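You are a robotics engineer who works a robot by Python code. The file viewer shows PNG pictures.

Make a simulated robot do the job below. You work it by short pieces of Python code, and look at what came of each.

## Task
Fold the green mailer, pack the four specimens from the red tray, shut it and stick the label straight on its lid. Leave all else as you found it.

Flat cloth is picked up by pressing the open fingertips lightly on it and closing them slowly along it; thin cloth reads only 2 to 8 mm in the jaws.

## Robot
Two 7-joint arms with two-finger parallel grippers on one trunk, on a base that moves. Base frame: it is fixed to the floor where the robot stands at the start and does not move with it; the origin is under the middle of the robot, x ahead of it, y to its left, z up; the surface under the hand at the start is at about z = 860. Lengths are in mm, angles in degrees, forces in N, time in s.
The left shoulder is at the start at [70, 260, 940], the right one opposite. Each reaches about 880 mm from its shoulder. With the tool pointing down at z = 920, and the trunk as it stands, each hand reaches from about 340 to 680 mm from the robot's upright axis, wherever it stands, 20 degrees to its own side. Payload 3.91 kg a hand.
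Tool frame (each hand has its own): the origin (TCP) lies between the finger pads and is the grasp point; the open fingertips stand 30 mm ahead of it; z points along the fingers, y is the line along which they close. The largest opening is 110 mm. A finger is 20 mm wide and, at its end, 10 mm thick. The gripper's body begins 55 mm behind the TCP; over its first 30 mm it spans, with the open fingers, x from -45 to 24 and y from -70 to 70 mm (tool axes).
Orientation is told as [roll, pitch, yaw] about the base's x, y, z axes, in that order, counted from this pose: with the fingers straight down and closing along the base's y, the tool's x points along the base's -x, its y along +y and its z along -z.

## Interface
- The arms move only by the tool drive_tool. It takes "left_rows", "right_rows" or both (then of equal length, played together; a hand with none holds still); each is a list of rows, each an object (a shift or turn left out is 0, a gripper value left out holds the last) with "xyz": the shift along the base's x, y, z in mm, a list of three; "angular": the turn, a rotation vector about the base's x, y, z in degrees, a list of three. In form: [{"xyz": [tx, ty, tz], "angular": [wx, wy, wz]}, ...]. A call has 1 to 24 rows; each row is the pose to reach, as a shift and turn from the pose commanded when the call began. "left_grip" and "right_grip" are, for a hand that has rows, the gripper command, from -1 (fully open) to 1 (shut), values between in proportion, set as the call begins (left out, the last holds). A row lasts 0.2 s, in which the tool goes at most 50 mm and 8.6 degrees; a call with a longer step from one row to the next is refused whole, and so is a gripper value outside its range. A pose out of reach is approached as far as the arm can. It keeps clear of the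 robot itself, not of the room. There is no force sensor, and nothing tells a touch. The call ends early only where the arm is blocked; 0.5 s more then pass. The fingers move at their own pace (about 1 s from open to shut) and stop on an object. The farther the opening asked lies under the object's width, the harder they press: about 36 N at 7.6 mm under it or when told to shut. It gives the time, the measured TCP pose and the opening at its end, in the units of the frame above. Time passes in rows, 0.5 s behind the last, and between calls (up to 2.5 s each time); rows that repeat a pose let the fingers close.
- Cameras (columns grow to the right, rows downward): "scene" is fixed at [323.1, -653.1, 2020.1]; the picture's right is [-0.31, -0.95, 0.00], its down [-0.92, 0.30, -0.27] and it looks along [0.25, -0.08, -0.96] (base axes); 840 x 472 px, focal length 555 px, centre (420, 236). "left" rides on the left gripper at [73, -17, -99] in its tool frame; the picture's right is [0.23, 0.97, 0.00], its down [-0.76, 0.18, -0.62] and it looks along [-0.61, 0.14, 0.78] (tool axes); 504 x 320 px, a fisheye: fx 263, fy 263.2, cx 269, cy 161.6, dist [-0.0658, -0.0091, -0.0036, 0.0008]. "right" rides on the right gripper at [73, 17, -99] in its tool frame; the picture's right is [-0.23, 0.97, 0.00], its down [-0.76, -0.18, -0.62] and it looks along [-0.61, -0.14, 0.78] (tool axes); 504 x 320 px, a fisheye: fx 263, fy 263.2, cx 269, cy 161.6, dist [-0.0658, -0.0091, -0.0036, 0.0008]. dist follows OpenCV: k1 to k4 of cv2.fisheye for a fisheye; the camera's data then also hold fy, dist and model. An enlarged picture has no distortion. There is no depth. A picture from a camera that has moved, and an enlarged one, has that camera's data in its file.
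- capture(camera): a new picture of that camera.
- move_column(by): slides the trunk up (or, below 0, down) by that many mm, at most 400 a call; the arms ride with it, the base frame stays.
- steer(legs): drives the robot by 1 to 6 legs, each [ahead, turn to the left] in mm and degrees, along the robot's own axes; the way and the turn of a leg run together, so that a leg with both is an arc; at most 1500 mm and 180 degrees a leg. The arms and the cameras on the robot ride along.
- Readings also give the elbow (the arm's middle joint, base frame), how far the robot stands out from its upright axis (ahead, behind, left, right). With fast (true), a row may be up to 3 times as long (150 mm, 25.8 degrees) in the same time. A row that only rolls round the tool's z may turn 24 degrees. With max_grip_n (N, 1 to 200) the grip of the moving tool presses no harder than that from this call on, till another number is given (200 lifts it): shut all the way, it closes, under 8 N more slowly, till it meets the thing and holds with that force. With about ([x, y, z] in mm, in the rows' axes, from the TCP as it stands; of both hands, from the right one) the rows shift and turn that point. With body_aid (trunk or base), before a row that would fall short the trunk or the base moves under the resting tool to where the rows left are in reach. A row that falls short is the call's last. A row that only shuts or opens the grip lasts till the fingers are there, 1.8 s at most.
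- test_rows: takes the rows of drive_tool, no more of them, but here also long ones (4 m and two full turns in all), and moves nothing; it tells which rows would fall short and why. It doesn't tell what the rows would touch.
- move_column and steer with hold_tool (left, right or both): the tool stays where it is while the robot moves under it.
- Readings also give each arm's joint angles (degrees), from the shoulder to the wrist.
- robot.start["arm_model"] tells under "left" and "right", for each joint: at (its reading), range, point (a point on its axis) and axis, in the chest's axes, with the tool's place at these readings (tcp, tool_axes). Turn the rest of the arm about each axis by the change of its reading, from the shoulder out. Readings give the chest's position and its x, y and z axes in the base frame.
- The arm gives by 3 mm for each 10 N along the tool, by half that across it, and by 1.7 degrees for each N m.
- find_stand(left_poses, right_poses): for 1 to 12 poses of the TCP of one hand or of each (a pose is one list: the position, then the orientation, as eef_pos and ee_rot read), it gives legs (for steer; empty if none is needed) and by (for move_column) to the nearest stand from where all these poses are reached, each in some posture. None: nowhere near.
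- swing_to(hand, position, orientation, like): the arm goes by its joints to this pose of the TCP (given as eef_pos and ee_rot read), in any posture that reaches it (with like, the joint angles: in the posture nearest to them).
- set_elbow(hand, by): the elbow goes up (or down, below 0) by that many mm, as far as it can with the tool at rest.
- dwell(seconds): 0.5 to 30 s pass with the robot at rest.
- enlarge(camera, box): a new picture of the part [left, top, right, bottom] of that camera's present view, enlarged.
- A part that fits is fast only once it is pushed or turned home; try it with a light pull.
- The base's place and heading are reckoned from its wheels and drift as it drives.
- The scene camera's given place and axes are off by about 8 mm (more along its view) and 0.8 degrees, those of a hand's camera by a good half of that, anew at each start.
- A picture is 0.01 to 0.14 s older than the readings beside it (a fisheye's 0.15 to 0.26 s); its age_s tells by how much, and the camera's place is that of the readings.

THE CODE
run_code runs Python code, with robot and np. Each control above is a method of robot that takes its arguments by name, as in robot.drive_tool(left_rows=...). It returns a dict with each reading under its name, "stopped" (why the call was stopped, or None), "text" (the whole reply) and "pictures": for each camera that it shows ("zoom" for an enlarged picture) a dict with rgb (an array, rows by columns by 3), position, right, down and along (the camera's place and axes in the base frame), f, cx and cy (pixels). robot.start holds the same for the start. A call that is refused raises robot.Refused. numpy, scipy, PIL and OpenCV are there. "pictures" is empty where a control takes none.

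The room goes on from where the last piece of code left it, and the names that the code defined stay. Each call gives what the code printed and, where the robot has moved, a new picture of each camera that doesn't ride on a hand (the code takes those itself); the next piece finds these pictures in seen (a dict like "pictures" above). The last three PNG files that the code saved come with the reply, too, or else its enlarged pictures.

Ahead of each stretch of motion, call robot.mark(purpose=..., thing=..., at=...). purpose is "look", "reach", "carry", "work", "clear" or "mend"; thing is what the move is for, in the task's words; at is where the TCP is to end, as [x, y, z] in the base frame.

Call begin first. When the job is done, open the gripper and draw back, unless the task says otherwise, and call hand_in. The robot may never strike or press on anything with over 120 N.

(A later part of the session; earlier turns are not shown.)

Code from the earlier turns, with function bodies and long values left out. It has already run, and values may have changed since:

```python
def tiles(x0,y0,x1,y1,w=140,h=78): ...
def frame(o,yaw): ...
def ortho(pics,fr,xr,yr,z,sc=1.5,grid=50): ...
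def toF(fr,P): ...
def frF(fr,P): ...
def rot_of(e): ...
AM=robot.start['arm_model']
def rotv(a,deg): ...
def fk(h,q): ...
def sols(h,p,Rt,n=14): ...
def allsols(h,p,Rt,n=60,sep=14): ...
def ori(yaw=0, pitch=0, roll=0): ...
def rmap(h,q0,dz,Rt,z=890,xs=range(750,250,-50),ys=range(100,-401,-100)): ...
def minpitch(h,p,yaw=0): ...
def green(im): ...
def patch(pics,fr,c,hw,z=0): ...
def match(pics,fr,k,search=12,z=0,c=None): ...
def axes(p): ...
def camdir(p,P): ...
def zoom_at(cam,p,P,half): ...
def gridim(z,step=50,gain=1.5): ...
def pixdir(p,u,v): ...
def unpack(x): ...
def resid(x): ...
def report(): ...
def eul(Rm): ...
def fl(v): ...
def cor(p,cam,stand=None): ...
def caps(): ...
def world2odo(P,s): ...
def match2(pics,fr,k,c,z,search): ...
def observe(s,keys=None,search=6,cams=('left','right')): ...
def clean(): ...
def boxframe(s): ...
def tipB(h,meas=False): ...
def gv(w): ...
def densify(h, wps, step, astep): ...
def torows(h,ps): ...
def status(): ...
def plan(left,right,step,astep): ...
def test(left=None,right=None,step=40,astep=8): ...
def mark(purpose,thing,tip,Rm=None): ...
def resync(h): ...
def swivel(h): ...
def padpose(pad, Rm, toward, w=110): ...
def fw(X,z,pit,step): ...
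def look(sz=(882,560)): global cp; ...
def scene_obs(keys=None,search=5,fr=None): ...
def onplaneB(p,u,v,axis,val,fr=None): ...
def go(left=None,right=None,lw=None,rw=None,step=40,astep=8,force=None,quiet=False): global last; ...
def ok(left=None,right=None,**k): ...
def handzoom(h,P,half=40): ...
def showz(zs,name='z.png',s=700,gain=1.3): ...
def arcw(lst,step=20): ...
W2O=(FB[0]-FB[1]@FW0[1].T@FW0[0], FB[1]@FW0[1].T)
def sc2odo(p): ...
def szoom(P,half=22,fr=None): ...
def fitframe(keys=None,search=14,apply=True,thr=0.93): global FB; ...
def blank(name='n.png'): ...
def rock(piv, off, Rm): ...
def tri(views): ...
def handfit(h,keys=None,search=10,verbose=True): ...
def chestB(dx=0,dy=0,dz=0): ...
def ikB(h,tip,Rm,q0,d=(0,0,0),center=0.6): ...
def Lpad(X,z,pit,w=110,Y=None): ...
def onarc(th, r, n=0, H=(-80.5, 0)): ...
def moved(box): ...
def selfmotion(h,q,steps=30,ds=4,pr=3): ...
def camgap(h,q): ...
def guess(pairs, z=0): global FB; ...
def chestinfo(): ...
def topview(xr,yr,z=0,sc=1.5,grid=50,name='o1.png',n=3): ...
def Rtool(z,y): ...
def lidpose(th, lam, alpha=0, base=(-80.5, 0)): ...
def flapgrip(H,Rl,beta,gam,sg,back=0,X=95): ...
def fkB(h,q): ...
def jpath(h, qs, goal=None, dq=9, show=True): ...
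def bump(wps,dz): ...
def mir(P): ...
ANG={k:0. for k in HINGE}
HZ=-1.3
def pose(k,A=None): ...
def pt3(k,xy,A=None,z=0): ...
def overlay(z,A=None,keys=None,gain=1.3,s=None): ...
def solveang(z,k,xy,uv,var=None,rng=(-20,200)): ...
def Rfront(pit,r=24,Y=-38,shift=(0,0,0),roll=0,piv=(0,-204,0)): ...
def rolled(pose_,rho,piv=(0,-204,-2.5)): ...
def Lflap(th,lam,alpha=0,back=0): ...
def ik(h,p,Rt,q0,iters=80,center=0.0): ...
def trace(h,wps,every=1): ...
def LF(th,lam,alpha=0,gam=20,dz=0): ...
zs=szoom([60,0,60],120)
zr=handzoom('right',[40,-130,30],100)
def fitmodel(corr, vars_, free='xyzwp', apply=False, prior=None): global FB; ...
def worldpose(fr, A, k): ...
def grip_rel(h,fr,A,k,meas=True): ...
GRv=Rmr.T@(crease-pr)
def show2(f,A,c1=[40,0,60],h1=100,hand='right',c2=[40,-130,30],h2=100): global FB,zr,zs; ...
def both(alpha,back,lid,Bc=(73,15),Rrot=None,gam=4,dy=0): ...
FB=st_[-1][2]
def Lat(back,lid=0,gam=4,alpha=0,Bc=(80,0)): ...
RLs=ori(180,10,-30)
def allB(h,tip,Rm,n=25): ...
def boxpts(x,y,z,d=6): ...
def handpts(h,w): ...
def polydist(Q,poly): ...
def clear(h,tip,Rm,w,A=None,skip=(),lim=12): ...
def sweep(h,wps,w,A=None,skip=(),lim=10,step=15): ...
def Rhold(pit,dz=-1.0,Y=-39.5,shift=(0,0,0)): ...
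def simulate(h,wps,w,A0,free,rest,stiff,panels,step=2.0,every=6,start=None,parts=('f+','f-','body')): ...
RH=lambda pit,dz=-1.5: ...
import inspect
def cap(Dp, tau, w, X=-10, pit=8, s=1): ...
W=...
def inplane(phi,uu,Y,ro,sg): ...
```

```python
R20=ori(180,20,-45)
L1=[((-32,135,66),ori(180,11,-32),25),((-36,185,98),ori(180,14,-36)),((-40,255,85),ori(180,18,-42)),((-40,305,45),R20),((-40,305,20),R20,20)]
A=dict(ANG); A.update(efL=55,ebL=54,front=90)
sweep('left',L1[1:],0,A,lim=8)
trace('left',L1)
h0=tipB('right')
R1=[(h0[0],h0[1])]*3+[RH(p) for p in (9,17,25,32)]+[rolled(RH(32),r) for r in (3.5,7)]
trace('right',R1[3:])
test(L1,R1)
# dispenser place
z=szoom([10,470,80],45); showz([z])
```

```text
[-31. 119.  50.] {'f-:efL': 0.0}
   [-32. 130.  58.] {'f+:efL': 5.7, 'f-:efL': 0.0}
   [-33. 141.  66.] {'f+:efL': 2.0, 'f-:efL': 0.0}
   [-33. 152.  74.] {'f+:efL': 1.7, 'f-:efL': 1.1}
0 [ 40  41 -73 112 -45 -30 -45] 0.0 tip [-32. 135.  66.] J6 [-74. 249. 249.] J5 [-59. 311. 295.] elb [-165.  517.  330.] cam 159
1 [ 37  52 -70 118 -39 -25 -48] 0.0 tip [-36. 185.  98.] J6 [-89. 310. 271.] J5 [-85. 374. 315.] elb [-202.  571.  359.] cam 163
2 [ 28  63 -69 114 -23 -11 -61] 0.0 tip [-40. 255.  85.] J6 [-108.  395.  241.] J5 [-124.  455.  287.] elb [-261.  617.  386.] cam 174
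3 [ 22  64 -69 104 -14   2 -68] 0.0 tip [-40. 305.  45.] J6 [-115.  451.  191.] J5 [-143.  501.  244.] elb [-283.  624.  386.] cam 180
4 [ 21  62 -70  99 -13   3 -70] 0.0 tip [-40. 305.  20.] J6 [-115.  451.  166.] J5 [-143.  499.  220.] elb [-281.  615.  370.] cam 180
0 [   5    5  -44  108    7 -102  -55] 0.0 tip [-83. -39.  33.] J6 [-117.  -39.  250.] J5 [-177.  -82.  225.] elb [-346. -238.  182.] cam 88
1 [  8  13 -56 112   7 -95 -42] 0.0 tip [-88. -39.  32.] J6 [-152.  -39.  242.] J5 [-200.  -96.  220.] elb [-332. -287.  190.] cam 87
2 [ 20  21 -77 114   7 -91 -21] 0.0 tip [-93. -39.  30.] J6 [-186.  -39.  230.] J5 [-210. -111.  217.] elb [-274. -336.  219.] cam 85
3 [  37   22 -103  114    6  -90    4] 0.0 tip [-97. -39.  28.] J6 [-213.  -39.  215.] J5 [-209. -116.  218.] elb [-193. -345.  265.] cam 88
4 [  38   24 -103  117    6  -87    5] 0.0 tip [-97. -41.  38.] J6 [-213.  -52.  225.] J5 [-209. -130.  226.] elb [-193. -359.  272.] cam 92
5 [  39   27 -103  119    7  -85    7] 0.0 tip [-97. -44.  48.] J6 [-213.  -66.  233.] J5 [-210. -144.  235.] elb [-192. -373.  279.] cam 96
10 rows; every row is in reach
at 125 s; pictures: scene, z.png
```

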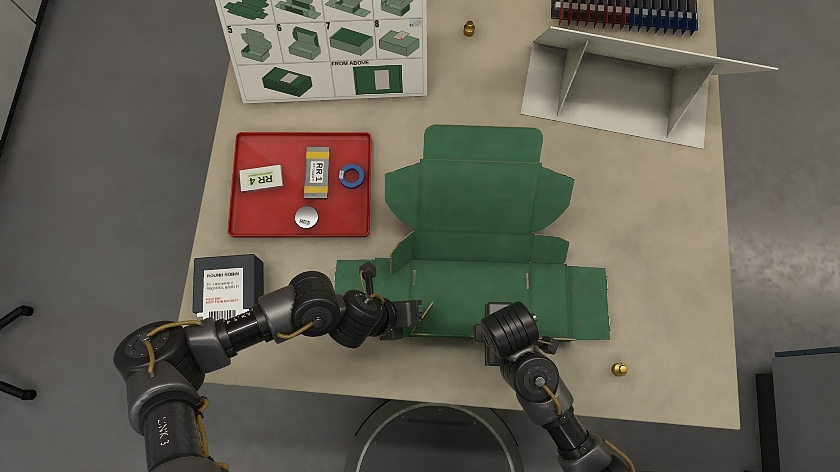

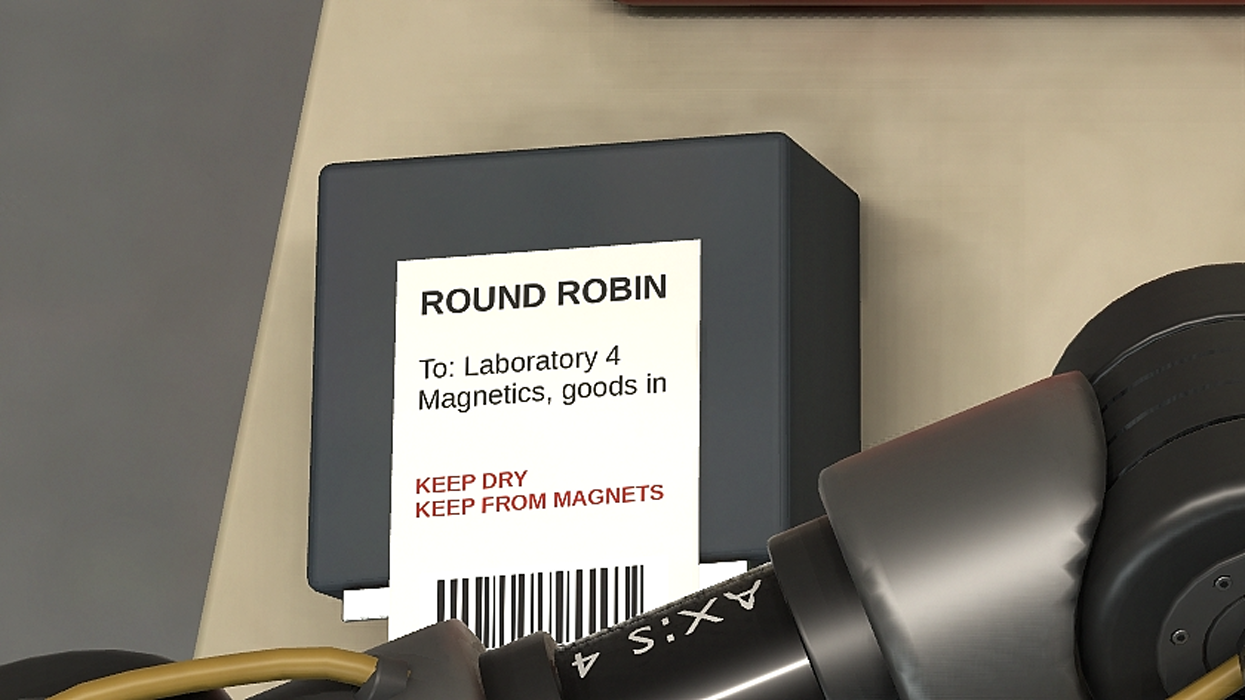

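```python
OBST={'disp':([-50,425,-3],[88,562,102]),'label':([-88,446,88],[38,538,106]),'weight':([-152,-318,-3],[-118,-283,48]),'tray':([118,220,-3],[378,532,24])}
def obst(h,tip,Rm,w,lim=25):
    out={}
    for n,p in handpts(h,w).items():
        Q=(p-[0,0,30])@Rm.T+np.array(tip,float)
        for k,(a,b) in OBST.items():
            d=np.linalg.norm(np.maximum(0,np.maximum(np.array(a)-Q,Q-np.array(b))),axis=1).min()
            if d<lim: out[n+':'+k]=round(float(d))
    return out
for Y,z in ((305,45),(305,20),(283,45),(283,20),(248,18)): print(Y,z,obst('left',(-40,Y,z),R20,0,50))
```

```text
305 45 {'f-:disp': 49, 'body:disp': 4, 'body:label': 3, 'cam:disp': 10, 'cam:label': 22, 'wrist:disp': 28, 'wrist:label': 20}
305 20 {'f-:disp': 49, 'body:disp': 4, 'body:label': 13, 'cam:disp': 0, 'cam:label': 4, 'wrist:disp': 12, 'wrist:label': 2}
283 45 {'body:disp': 14, 'body:label': 25, 'cam:disp': 25, 'cam:label': 37, 'wrist:disp': 36, 'wrist:label': 31}
283 20 {'body:disp': 14, 'body:label': 29, 'cam:disp': 7, 'cam:label': 19, 'wrist:disp': 24, 'wrist:label': 11}
248 18 {'body:disp': 41, 'cam:disp': 31, 'cam:label': 49, 'wrist:disp': 38, 'wrist:label': 28}
at 125 s; pictures: none, as the robot has not moved
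```

```python
R20=ori(180,20,-42)
SH=np.array([0,-35,0.])
sh=lambda p,f=1:(p[0]+SH*f,p[1])
L1=[((-32,135,66),ori(180,11,-32),25),((-36,180,100),ori(180,14,-36),30),((-40,235,90),ori(180,18,-40),30),((-40,268,55),R20,25),((-40,268,35),R20,20),((-40,262,20),R20,20)]
for w in L1[3:]: print(obst('left',w[0],w[1],0,40))
R1=[h0]*3+[sh(RH(p),f) for p,f in ((8,.15),(16,.4),(24,.7),(31,.92))]+[sh(rolled(RH(32),r)) for r in (1,3,5.5,7)]
print(len(densify('left',L1,40,8)),len(densify('right',R1,40,8.3)))
if ok(L1,R1,astep=8.3):
    mark('reach','left side wall of the mailer',L1[-1][0],R20)
    go(L1,R1,astep=8.3)
    FB_old=FB
    look()
```

```text
{'body:disp': 29}
{'body:disp': 26, 'cam:disp': 37, 'wrist:label': 38}
{'body:disp': 31, 'cam:disp': 31, 'wrist:label': 32}
10 11
11 rows; every row is in reach
left tip cmd [-40. 262.  20.] meas-cmd [0.4 0.8 2.1] rot [ 0.2 -0.2  0.3] w 0.1 q [ 22  58 -70 104 -14  -8 -70]
right tip cmd [-96.8 -78.7  48.3] meas-cmd [ 0.9  0.  -0.2] rot [-0.2 -0.2  0. ] w 2.4 q [  42   31 -107  122    3  -82   13]
at 128 s; pictures: scene, l.png
```

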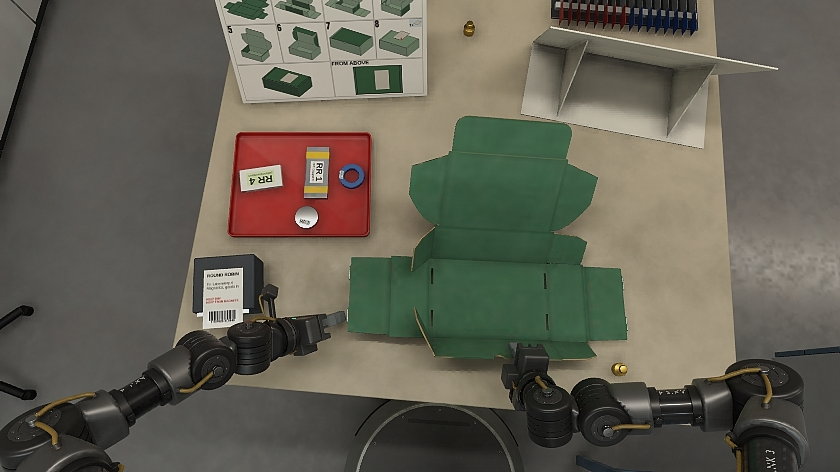

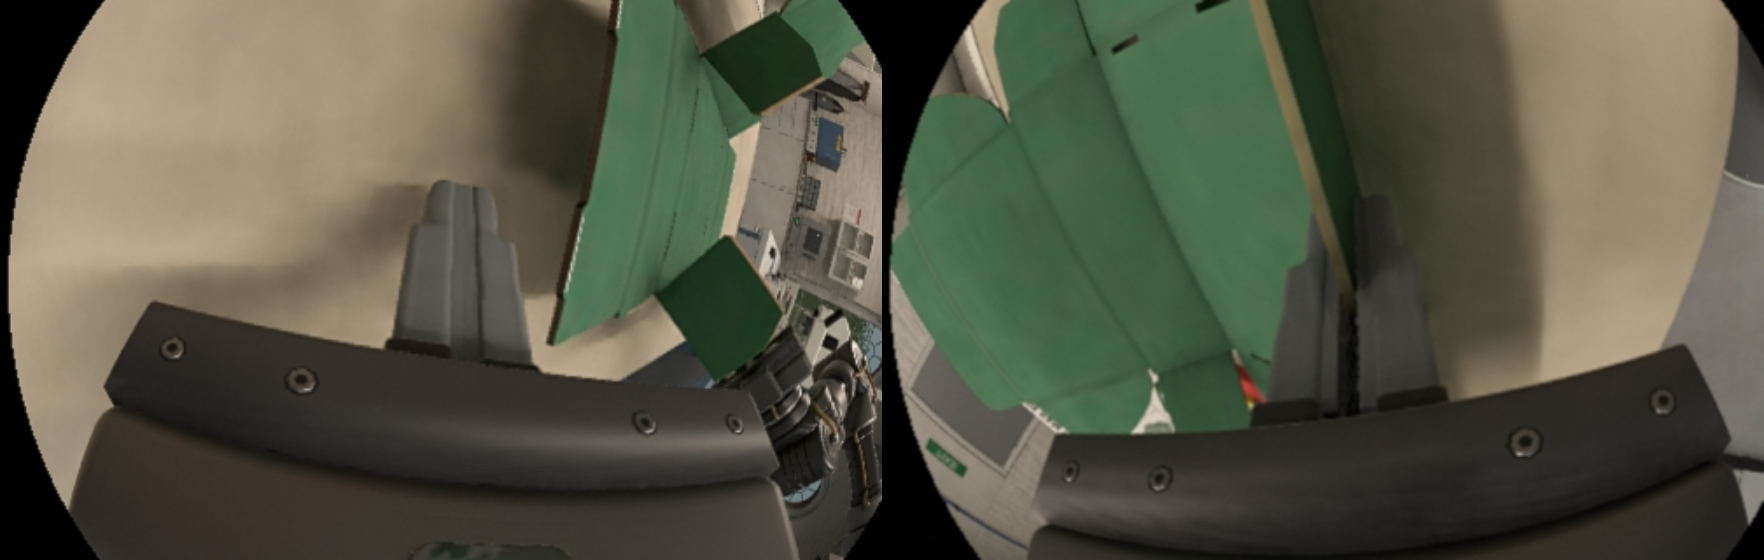

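```python
Rr=rotv([1,0,0],7); piv=np.array([0,-204,-2.5])
FBr=(frF(FB,Rr@(-piv)+piv+SH+[1.5,-1,0]),FB[1]@Rr@rotv([0,0,1],-0.4))
ANG.update(front=58,efL=55,ebL=54)
show2(FBr,ANG,[0,190,0],50,'left',[-10,270,0],95)
```

```text
at 128 s; pictures: z.png
```

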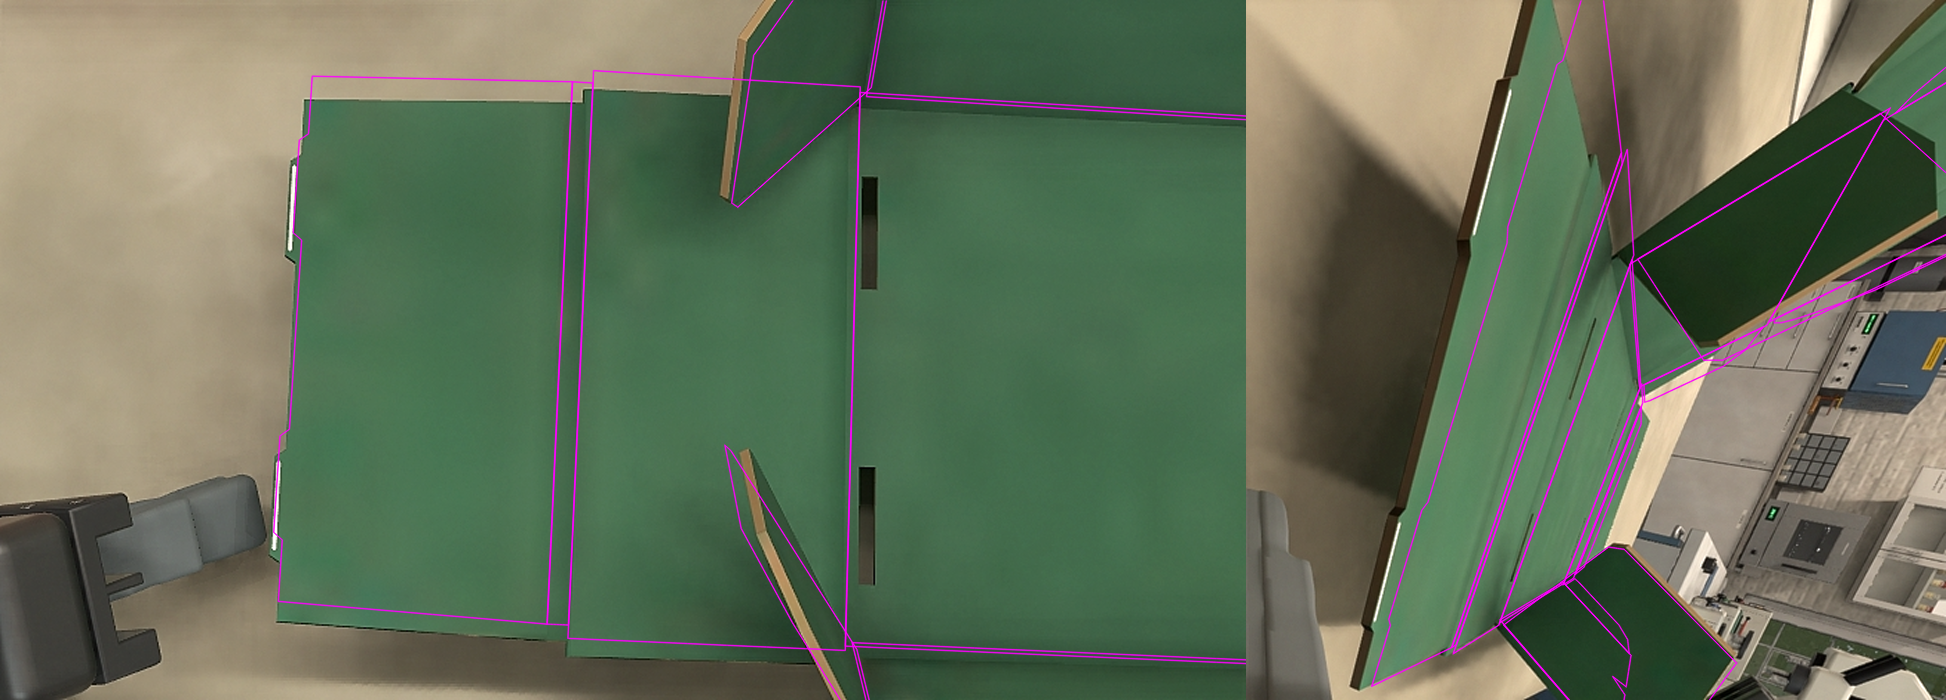

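```python
ks=472/700; kl=504/700
print(zs['rgb'].shape,zr['rgb'].shape)
for a,b in (((277,622),(117,686)),((286,255),(224,240)),((566,656),(203,655))):
    print(tri([(zs,a[0]*ks,a[1]*ks),(zr,b[0]*kl,b[1]*kl)]))
```

```text
(472, 840, 3) (504, 504, 3)
[-75.00122728 244.62637818  56.5109533 ]
[ 28.23659055 249.58173715  53.82337942]
[-81.79392018 164.60833937  48.00031885]
at 128 s; pictures: none, as the robot has not moved
```

```python
def Upose(r,a,tau,w,X,pit,Y0=125,s=1):
    # back corner of the inner (upper) fingertip at polar (r,a) about the side crease
    Rm=ori(180,pit,-tau*s); c=Rm[:,1]*np.sign(Rm[1,1]*s)
    return np.array([X,s*(Y0+r*np.cos(np.radians(a))),HZ+r*np.sin(np.radians(a))])+(10+w/2)*c,Rm
Y0=90
L2=[((-40,250,14),R20,20),((-40,229,13),R20,12)]+[Upose(r,a,t,0,X,p,Y0) for r,a,t,X,p in ((133,15,42,-40,20),(132,22,42,-40,19),(131,29,43,-38,18),(129,36,44,-35,17),(127,43,45,-32,16))]
cur=tipB('right')
R2=[cur]*3+[sh(rolled(RH(32),r)) for r in (5.5,3.7,1.8,0,0)]
print([w[0].round() for w in L2]); print(len(densify('left',L2,40,8)),len(densify('right',R2,40,8)))
if ok(L2,R2):
    mark('work','left side wall of the mailer',L2[-1][0],L2[-1][1])
    go(L2,R2)
    FB=(frF(FB,SH),FB[1]); FB_flat=FB
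    for k in OBST: OBST[k]=tuple(list(np.array(v)-SH) for v in OBST[k])
    ANG.update(oL=33,bL=8,iL=8)
    show2(FB,ANG,[0,150,30],60,'left',[0,170,50],140)
```

```text
Traceback (most recent call last):
  File "code104", line 9, in <module>
    print([w[0].round() for w in L2]); print(len(densify('left',L2,40,8)),len(densify('right',R2,40,8)))
           ^^^^^^^^^^
AttributeError: 'tuple' object has no attribute 'round'. Did you mean: 'count'?
at 128 s; pictures: none, as the robot has not moved
```

```python
print([np.round(w[0]) for w in L2]); print(len(densify('left',L2,40,8)),len(densify('right',R2,40,8)))
if ok(L2,R2):
    mark('work','left side wall of the mailer',L2[-1][0],L2[-1][1])
    go(L2,R2)
    FB=(frF(FB,SH),FB[1]); FB_flat=FB
    for k in OBST: OBST[k]=tuple(list(np.array(v)-SH) for v in OBST[k])
    ANG.update(oL=33,bL=8,iL=8)
    show2(FB,ANG,[0,150,30],60,'left',[0,170,50],140)
```

```text
[array([-40, 250,  14]), array([-40, 229,  13]), array([-40., 226.,  26.]), array([-40., 220.,  41.]), array([-38., 212.,  55.]), array([-35., 202.,  68.]), array([-32., 190.,  78.])]
8 8
8 rows; every row is in reach
left tip cmd [-32.  190.   78.2] meas-cmd [0.6 0.4 1.3] rot [ 0.1 -0.   0. ] w 0.1 q [ 29  54 -69 112 -26 -14 -59]
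right tip cmd [-96.8 -73.7  28.4] meas-cmd [ 1.6 -0.5  1.2] rot [ 0.3 -0.1 -0.1] w 2.4 q [  38   27 -103  117    2  -88    8]
at 130 s; pictures: scene, z.png
```

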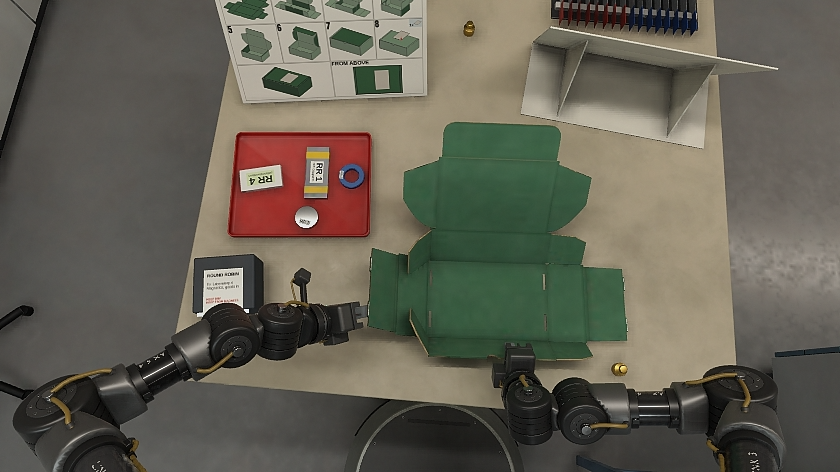

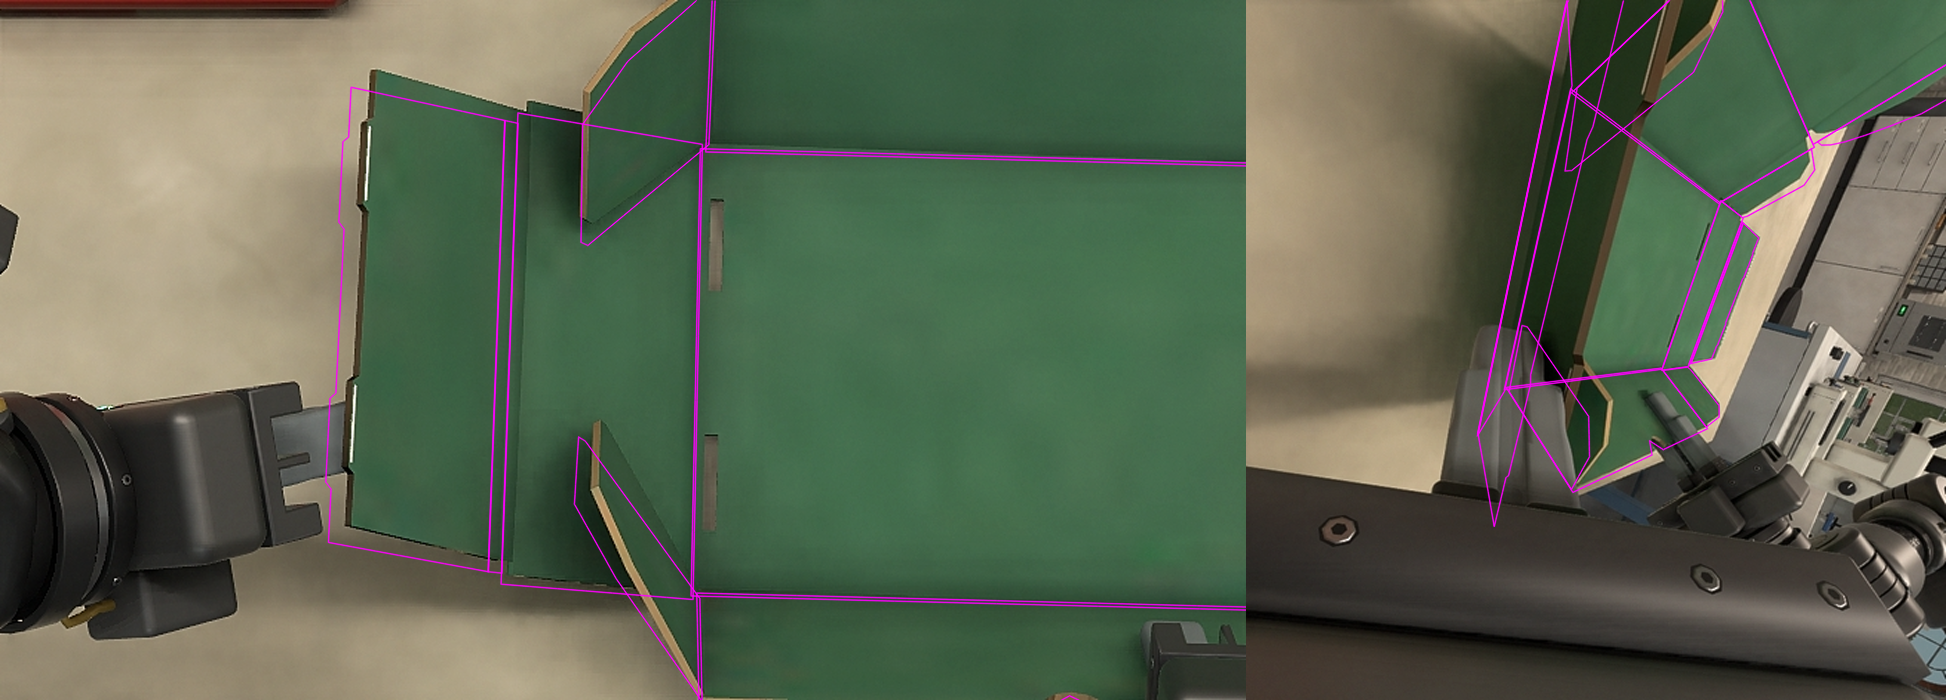

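```python
ANG.update(bL=0,iL=16)
corr=[(zs,ks,'oL',(81.7,203.5),(527,101)),(zs,ks,'iL',(75,284.5),(376,70)),(zs,ks,'iL',(-75,284.5),(351,526)),(zs,ks,'oL',(-81.7,203.5),(508,575)),
(zs,ks,'ebL',(87,199),(588,219)),(zs,ks,'ebL',(139,199),(589,92)),(zs,ks,'efL',(-87.5,199),(601,422)),(zs,ks,'efL',(-140,199),(598,487)),
(zs,ks,'floor',(57.5,121.5),(711,200)),(zs,ks,'floor',(-57.5,121.5),(704,531)),(zr,kl,'iL',(29,287),(1650-1246,100)),(zr,kl,'iL',(-29,287),(1583-1246,358))]
fr,A=fitmodel(corr,['oL','iL','ebL','back','efL','front'],free='xy')
```

```text
{'x': 3.7, 'y': -0.5, 'oL': 36.0, 'iL': 18.6, 'ebL': 55.4, 'back': 45.6, 'efL': 61.1, 'front': 56.6} res [0.3 0.6 1.  0.8 0.2 0.2 1.3 0.3 0.2 4.  1.9 2.2]
at 130 s; pictures: none, as the robot has not moved
```

```python
w=40
L3=[Upose(r,a,t,ww,X,p) for r,a,t,ww,X,p in ((122,50,45,0,-30,15),(117,57,44,16,-28,14),(113,64,44,34,-26,13),(110,71,43,w,-24,12),(108,76,43,w,-22,11),(107,80,42,w,-21,10),(106,84,42,w,-20,10),(105,88,41,w,-20,10),(104,92,40,w,-20,10))]
cur=tipB('right')
R3=[cur]*3+[RH(p) for p in (27,20,13,6,1,1)]
trace('right',R3[3:]); trace('left',L3,4)
print(len(densify('left',L3,40,8)),len(densify('right',R3,40,8)))
if ok(L3,R3):
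    mark('work','left side wall of the mailer',L3[-1][0],L3[-1][1])
    go(L3,R3,lw=w)
    ANG.update(oL=86,bL=10,iL=10,front=89,efL=88,ebL=92,back=46)
    show2(FB,ANG,[0,110,50],50,'left',[0,110,70],150)
```

```text
0 [ 22  27 -80 117   2 -88 -14] 0.0 tip [-94. -39.  30.] J6 [-194.  -39.  226.] J5 [-212. -114.  220.] elb [-271. -340.  236.] cam 88
1 [  7  19 -55 115   4 -92 -39] 0.0 tip [-90. -39.  32.] J6 [-165.  -39.  238.] J5 [-210.  -99.  219.] elb [-344. -290.  197.] cam 90
2 [  2  11 -43 113   6 -98 -55] 0.0 tip [-86. -39.  33.] J6 [-135.  -39.  247.] J5 [-194.  -83.  223.] elb [-365. -238.  184.] cam 92
3 [   2    5  -36  110    7 -104  -64] 0.0 tip [-81. -39.  33.] J6 [-104.  -39.  252.] J5 [-169.  -72.  226.] elb [-360. -201.  181.] cam 92
4 [   4    1  -32  106    8 -108  -68] 0.0 tip [-78. -39.  33.] J6 [-82. -39. 253.] J5 [-150.  -66.  228.] elb [-349. -181.  182.] cam 92
5 [   4    1  -32  106    8 -108  -68] 0.0 tip [-78. -39.  33.] J6 [-82. -39. 253.] J5 [-150.  -66.  228.] elb [-349. -181.  182.] cam 92
0 [ 31  52 -69 113 -28 -15 -57] 0.0 tip [-30. 210.  85.] J6 [-87. 361. 235.] J5 [-96. 426. 276.] elb [-224.  609.  346.] cam 171
4 [ 36  46 -70 110 -36 -17 -52] 0.0 tip [-22. 173.  83.] J6 [-64. 320. 241.] J5 [-64. 385. 284.] elb [-189.  576.  335.] cam 170
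8 [ 39  41 -72 109 -41 -23 -48] 0.0 tip [-20. 144.  83.] J6 [-58. 284. 249.] J5 [-51. 348. 292.] elb [-165.  549.  328.] cam 165
9 9
9 rows; every row is in reach
left tip cmd [-20.  144.4  83.4] meas-cmd [0.5 0.  2.1] rot [ 0.1 -0.3  0.4] w 40.0 q [ 39  41 -71 110 -41 -23 -47]
right tip cmd [-78.1 -38.7  33.4] meas-cmd [-0.   0.3 -0.3] rot [ 0.3 -0.3  0.2] w 2.4 q [   4    2  -33  107   10 -108  -69]
at 133 s; pictures: scene, z.png
```

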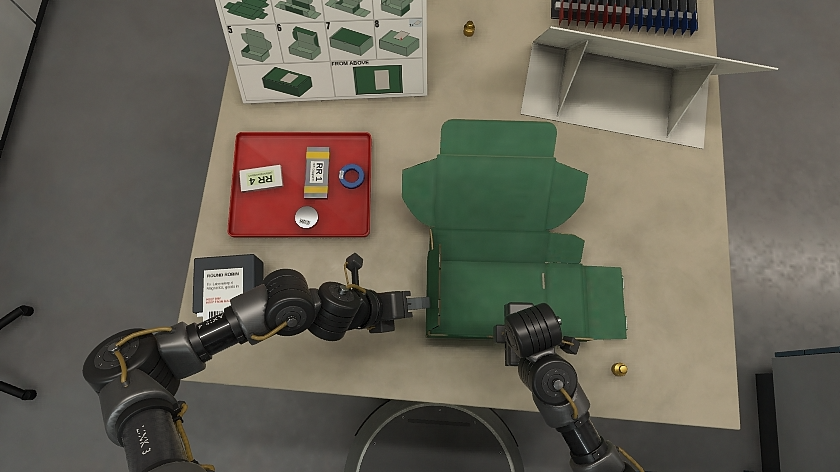

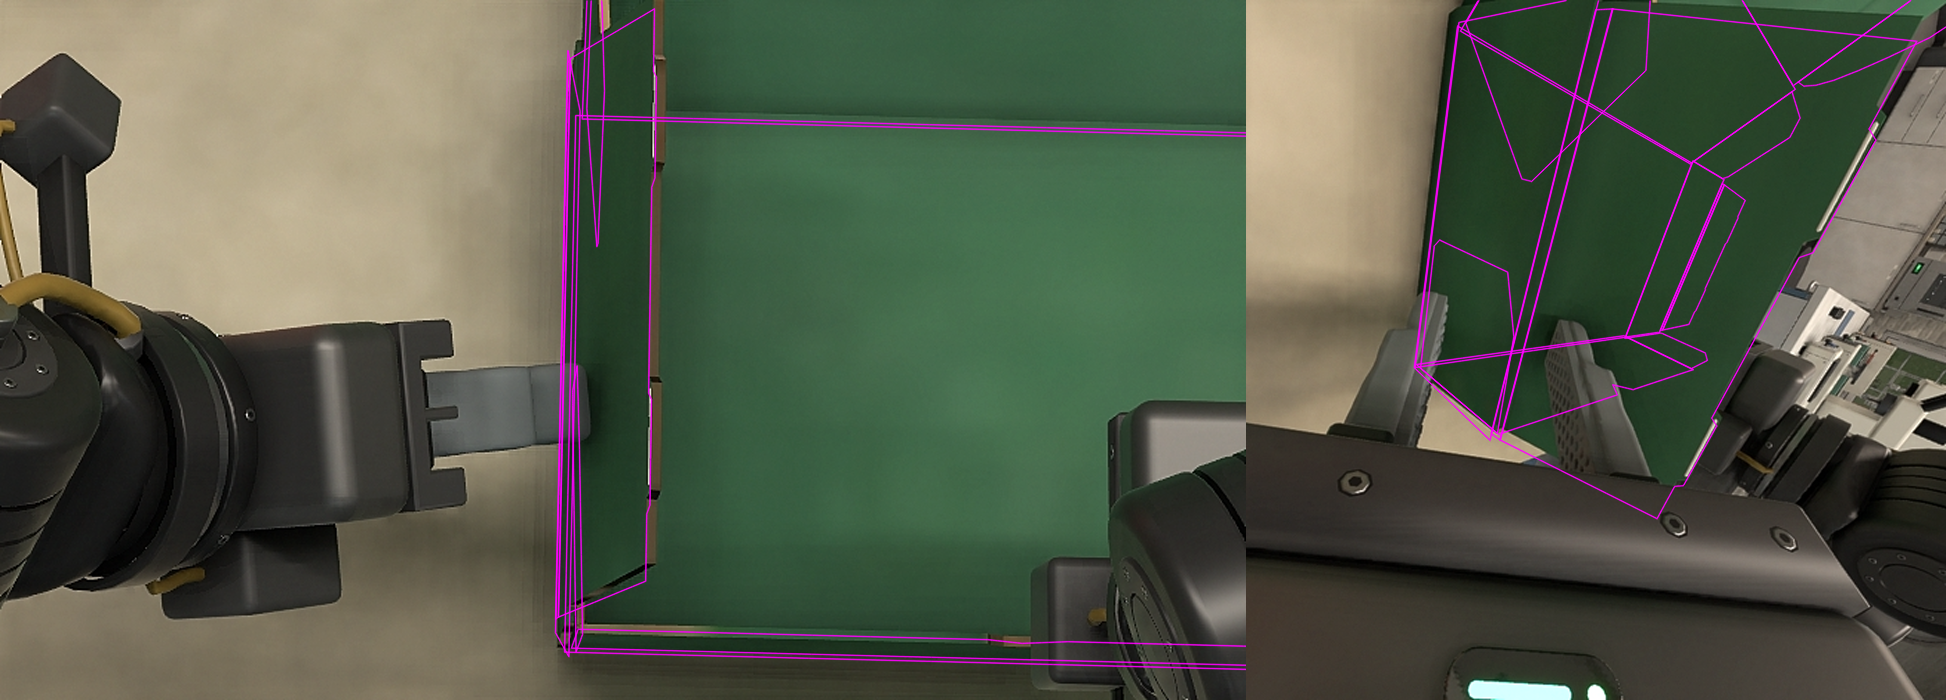

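```python
FB=(frF(FB,[3,-0.4,0]),FB[1]); FB_flat=FB
R40=ori(180,10,-40); Xc=-23
L4=[((Xc,134,86),R40,6),((Xc,124,85),R40,6),((Xc,116,81),R40,5),((Xc,112,76.5),R40,4)]
mark('work','left inner wall of the mailer',L4[-1][0],R40)
go(L4)
ANG.update(oL=90,bL=36,iL=36,ebL=115)
show2(FB,ANG,[30,90,50],45,'left',[20,90,70],150)
```

```text
left tip cmd [-23.  112.   76.5] meas-cmd [-0.4  0.   4.3] rot [-0.1 -0.4  0.5] w 40.0 q [ 39  36 -72 108 -41 -26 -47]
right tip cmd [-81.1 -38.3  33.4] meas-cmd [ 0.4 -1.  -0.6] rot [ 0.2 -0.3 -0.2] w 2.4 q [   4    2  -33  107   10 -108  -69]
at 135 s; pictures: scene, z.png
```

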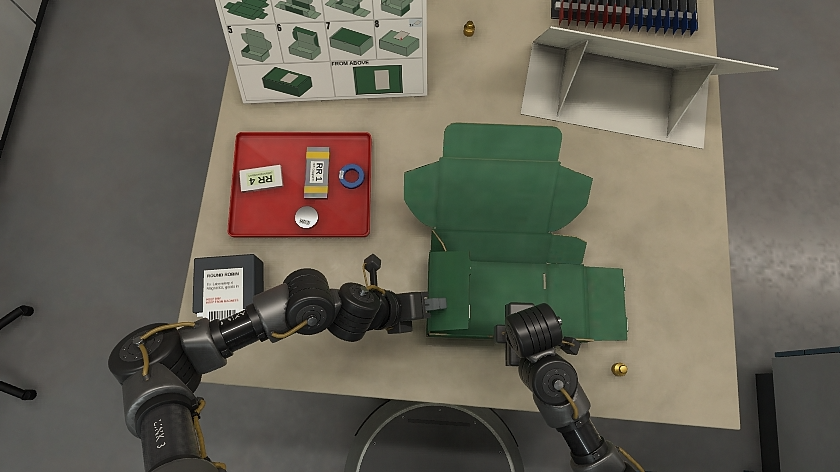

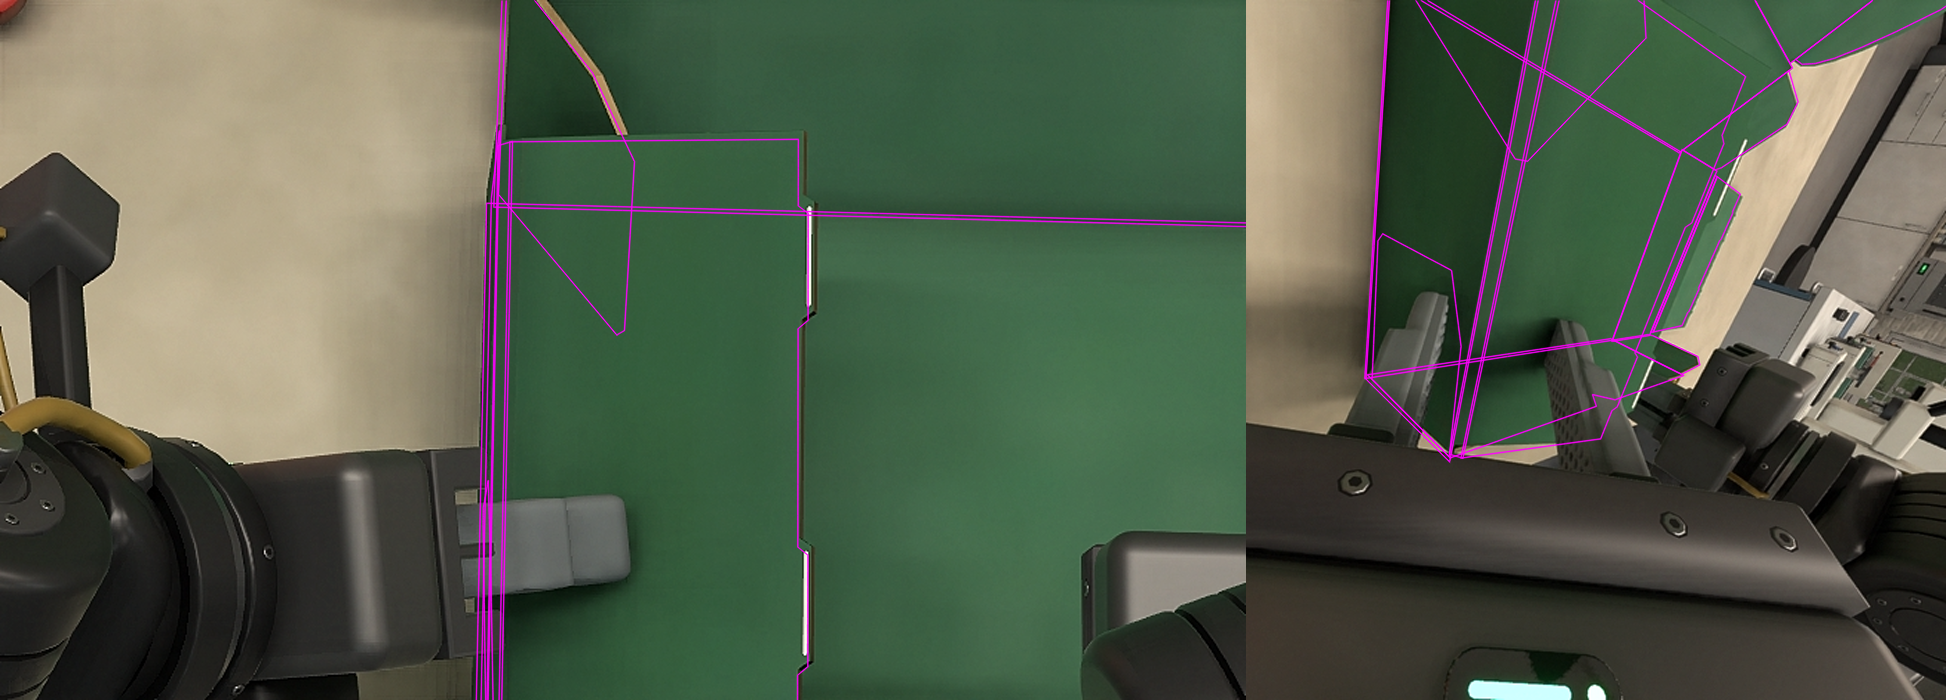

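```python
ANG.update(bL=35,iL=35)
def about_back(p,deg):
    Rr=rotv([0,-1,0],deg); c=np.array([80,0,HZ]); return Rr@(np.array(p[0],float)-c)+c,Rr@p[1]
for p0,ro in ((0,25),(0,35),(5,30),(10,30)):
    R0=ori(90,p0,ro); print(p0,ro,R0[:,2].round(2),R0[:,1].round(2)); S0=(np.array([117,-150,28.]),R0)
    allB('right',*S0,n=8); print('  end'); allB('right',*about_back(S0,48),n=6)
    print(clear('right',S0[0],R0,42,ANG,lim=15))
show2(FB,ANG,[130,-140,40],40,'right',[60,-140,30],110)
```

```text
0 25 [ 0.    0.42 -0.91] [-1.  0.  0.]
    [ 63  25 -88  52 -58  10  21] 26 [ -91. -332.  396.] 183
    [  35  -10   20   60   34  -98 -137] 13 [-164. -140.  265.] 153
    [ 65 -11  92  37  79 -31 148] 5 [ -59. -158.  398.] 189
    [ 79  -4 147  52  58  11 118] 0 [ -36. -196.  461.] 174
  end
    [  5  24 -15  94 -35 -28 -41] 47 [-349. -337.  212.] 160
    [  3   6  11  92 -52 -38 -58] 29 [-353. -236.  183.] 156
{'f+:ebR': 4.6, 'f-:ebR': 6.4, 'f-:dR': 2.9, 'body:dR': 4.7}
0 35 [-0.42  0.52 -0.74] [-0.   -0.82 -0.57]
  end
    [ 83  -5 147  79  62 -18 -18] 0 [ -30. -186.  486.] 167
{'f+:table': np.float64(9.4), 'f+:ebR': 0.0, 'f-:back': 0.0, 'f-:lid': 12.5, 'f-:ebR': 0.0, 'f-:dR': 1.7, 'body:dR': 0.0}
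5 30 [-0.45  0.03 -0.89] [ 0.87  0.25 -0.43]
  end
    [  76   27 -118   93  -43  -32 -138] 29 [ -75. -351.  457.] 183
    [ 20   8  -6  89 -72 -80 151] 12 [-248. -241.  214.] 180
    [  47   31  -66   90  -65  -49 -162] 10 [-154. -366.  332.] 187
    [  89   15 -147   95  -25  -25 -122] 0 [ -38. -286.  524.] 180
{'f+:ebR': 14.7, 'f+:dR': 0.0, 'f-:ebR': 9.4, 'body:lid': 3.7, 'body:dR': 0.0, 'cam:lid': 8.0, 'wrist:dR': 0.0}
10 30 [ 0.13  0.05 -0.99] [-0.17  0.98  0.03]
    [ 57  22 -72  64 -70 -30 108] 14 [ -99. -313.  367.] 182
    [  40  -22   23   59   80  -63 -101] 1 [-147.  -70.  301.] 150
  end
    [ 23  35 -75  99  32 -47  39] 45 [-276. -388.  260.] 150
    [  44   37 -107   98   40  -54   58] 40 [-196. -399.  319.] 154
    [ -6  -1  -5 100   1 -39 -10] 22 [-409. -174.  177.] 147
    [ -3 -23  22 100 -15 -41 -32] 0 [-385.  -50.  202.] 147
{'f+:back': 0.0, 'f+:lid': 14.5, 'f+:ebR': 0.0, 'f-:ebR': 0.0}
at 135 s; pictures: z.png
```

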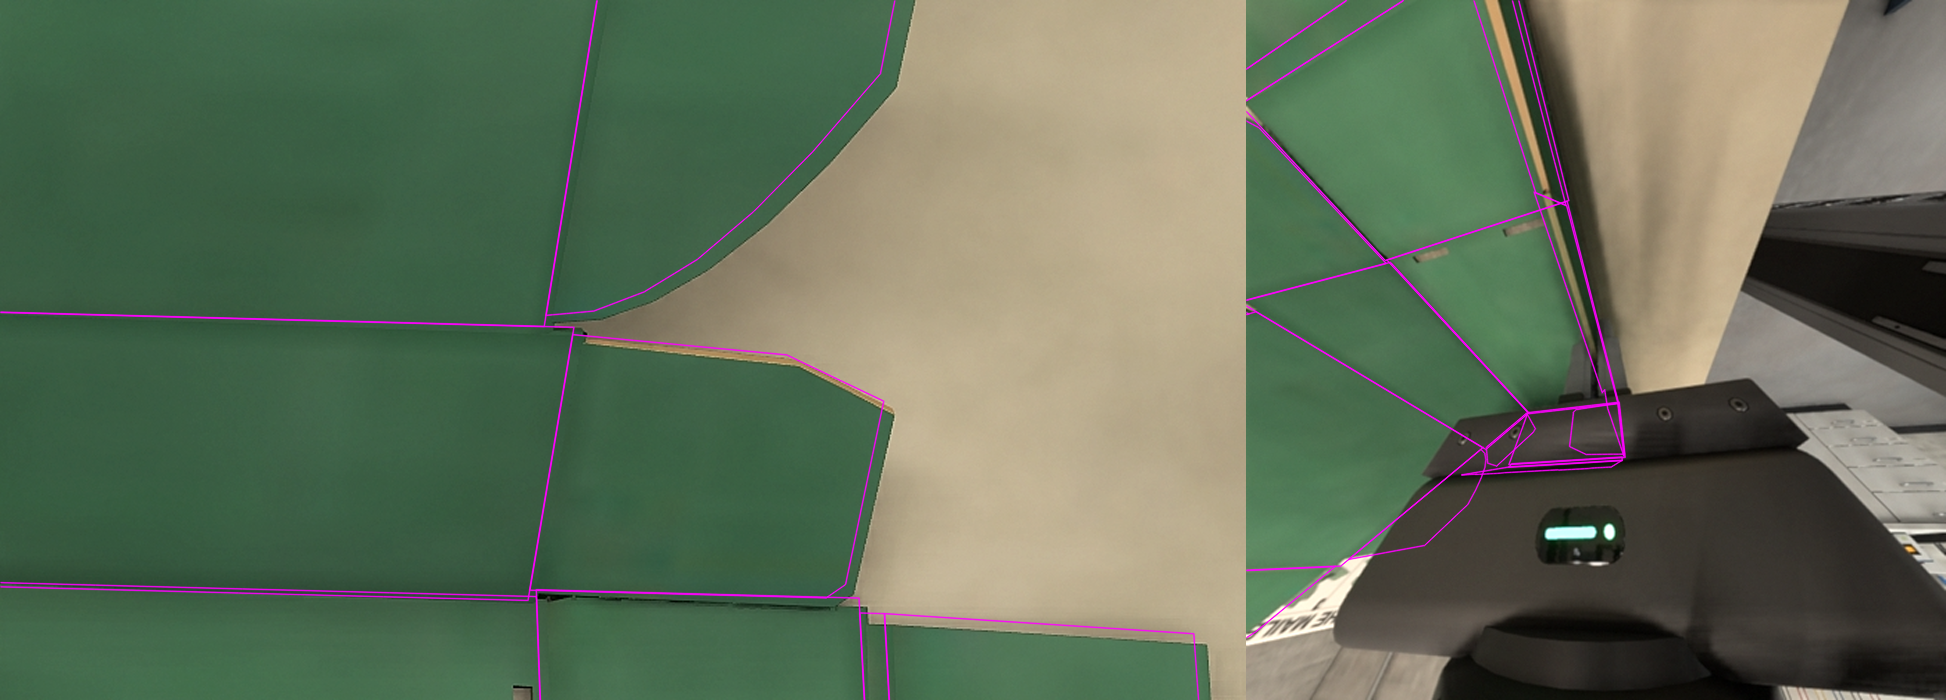

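```python
R0=np.diag([-1.,1,-1])
import types
used=set()
def names(c):
    s=set(c.co_names)
    for k in c.co_consts:
        if isinstance(k,types.CodeType): s|=names(k)
    return s
for k,f in list(globals().items()):
    if isinstance(f,types.FunctionType) and f.__code__.co_filename.startswith('code'):
        used|={n for n in names(f.__code__) if n in globals() and not callable(globals()[n]) and not isinstance(globals()[n],types.ModuleType)}
print(sorted(used)); status(); print(ori(90,0).round(2))
```

```text
['AM', 'ANG', 'BETA', 'CAMS', 'CMD', 'DN', 'FB', 'FB_flat', 'FEAT', 'FING', 'FM', 'GAM', 'GL', 'GRv', 'GX', 'HINGE', 'HZ', 'Hx', 'KEYS', 'MODEL', 'OBS', 'OBST', 'OFF', 'POLY', 'R0', 'R_HOLD', 'S0', 'SC', 'SCN', 'SH', 'TEMPL', 'W2O', 'XS', 'YL', 'Yp', 'cp', 'last', 'rng', 'robot', 'sol', 'wp', 'zr', 'zs']
left tip cmd [-23.  112.   76.5] meas-cmd [-0.4  0.   4.3] rot [-0.1 -0.4  0.5] w 40.0 q [ 39  36 -72 108 -41 -26 -47]
right tip cmd [-81.1 -38.3  33.4] meas-cmd [ 0.4 -1.  -0.6] rot [ 0.2 -0.3 -0.2] w 2.4 q [   4    2  -33  107   10 -108  -69]
[[-0. -1.  0.]
 [-1.  0.  0.]
 [ 0.  0. -1.]]
at 135 s; pictures: none, as the robot has not moved
```

```python
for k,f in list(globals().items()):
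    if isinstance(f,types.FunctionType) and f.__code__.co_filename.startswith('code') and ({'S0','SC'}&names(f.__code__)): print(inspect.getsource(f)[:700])
print(W2O)
```

```text
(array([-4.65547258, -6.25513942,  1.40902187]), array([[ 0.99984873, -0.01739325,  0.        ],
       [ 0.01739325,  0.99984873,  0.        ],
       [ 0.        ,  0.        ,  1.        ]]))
at 135 s; pictures: none, as the robot has not moved
```

```python
S0=robot.start['pictures']['scene']
fitframe(['s3','ir_b','ir_f','kr','jr','s4'],apply=False,thr=0.85)
for p0,ro in ((0,25),(0,35),(5,30),(8,30)):
    Rw0=ori(90,p0,ro); print(p0,ro,Rw0[:,2].round(2),Rw0[:,1].round(2)); Sw=(np.array([117,-156,28.]),Rw0)
    allB('right',*Sw,n=6); print('  end'); allB('right',*about_back(Sw,48),n=5)
    print(clear('right',Sw[0],Rw0,42,ANG,lim=15))
```

```text
drop kr [-0.4 -1.9]
shift [-1.3 -2.5] turn -0.39 ['s3', 'ir_b', 'ir_f'] res 0.95
0 25 [ 0.    0.42 -0.91] [-1.  0.  0.]
    [ 35  -9  37  60 -33 -99 -85] 14 [-168. -154.  260.] 115
    [ 51  19 -39  38 -78 -23  -5] 6 [-111. -304.  344.] 163
    [  82   19 -147   63   -8   29   63] 0 [ -53. -312.  479.] 178
  end
    [ 18  41 -49  95 -14 -22 -23] 49 [-302. -423.  277.] 164
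    [ 39  47 -87  96   4 -21  -8] 48 [-236. -452.  341.] 164
    [  3   7  11  92 -53 -37 -58] 30 [-352. -240.  184.] 156
{'f+:ebR': 4.6, 'f-:ebR': 6.7, 'f-:dR': 7.6, 'body:dR': 6.2}
0 35 [ 0.    0.57 -0.82] [-1.  0.  0.]
    [ 60  25 -81  42 -60  20  10] 24 [ -98. -330.  381.] 187
    [ 56  21 -61  31 -72   7  -5] 12 [ -98. -310.  366.] 183
  end
    [ 28  46 -65  89 -10  -5 -15] 55 [-271. -446.  312.] 176
    [ 11  33 -26  88 -36 -11 -33] 48 [-321. -387.  244.] 173
    [ 16  -7  47  78 -84 -50 -72] 0 [-276. -169.  199.] 151
{'f+:ebR': 3.6, 'f-:ebR': 6.9, 'f-:dR': 14.8, 'body:dR': 8.0}
5 30 [ 0.09  0.5  -0.86] [-1.    0.04 -0.08]
    [ 55  29 -73  56 -59   4  15] 25 [-122. -359.  368.] 181
    [  76   28 -130   66  -17   23   50] 17 [ -79. -356.  454.] 182
    [ 79  -2 147  55  60   3 114] 0 [ -37. -210.  457.] 178
  end
    [ 15  41 -47  92 -11 -11 -26] 52 [-315. -421.  271.] 172
    [  3  18  -2  89 -43 -20 -51] 41 [-361. -303.  197.] 167
    [  67   36 -147   89   44  -20   14] 0 [-130. -407.  410.] 166
{'f+:ebR': 2.9, 'f-:ebR': 5.3, 'f-:dR': 12.7}
8 30 [ 0.14  0.5  -0.86] [-0.99  0.07 -0.12]
    [  78   28 -137   70   -9   19   56] 10 [ -77. -357.  464.] 181
    [  34  -14   30   65   42  -96 -151] 9 [-169. -123.  264.] 162
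  end
    [  3   2  21  86 -58 -27 -67] 25 [-354. -216.  181.] 166
    [ 11 -11  46  83 -74 -42 -80] 10 [-310. -141.  191.] 160
    [ 51 -23  96  81  80 -94  94] 0 [-122.  -80.  325.] 146
{'f+:ebR': 2.2, 'f-:ebR': 4.2, 'f-:dR': 13.5}
at 135 s; pictures: 814_zoom.png, 815_zoom.png, 816_zoom.png
```

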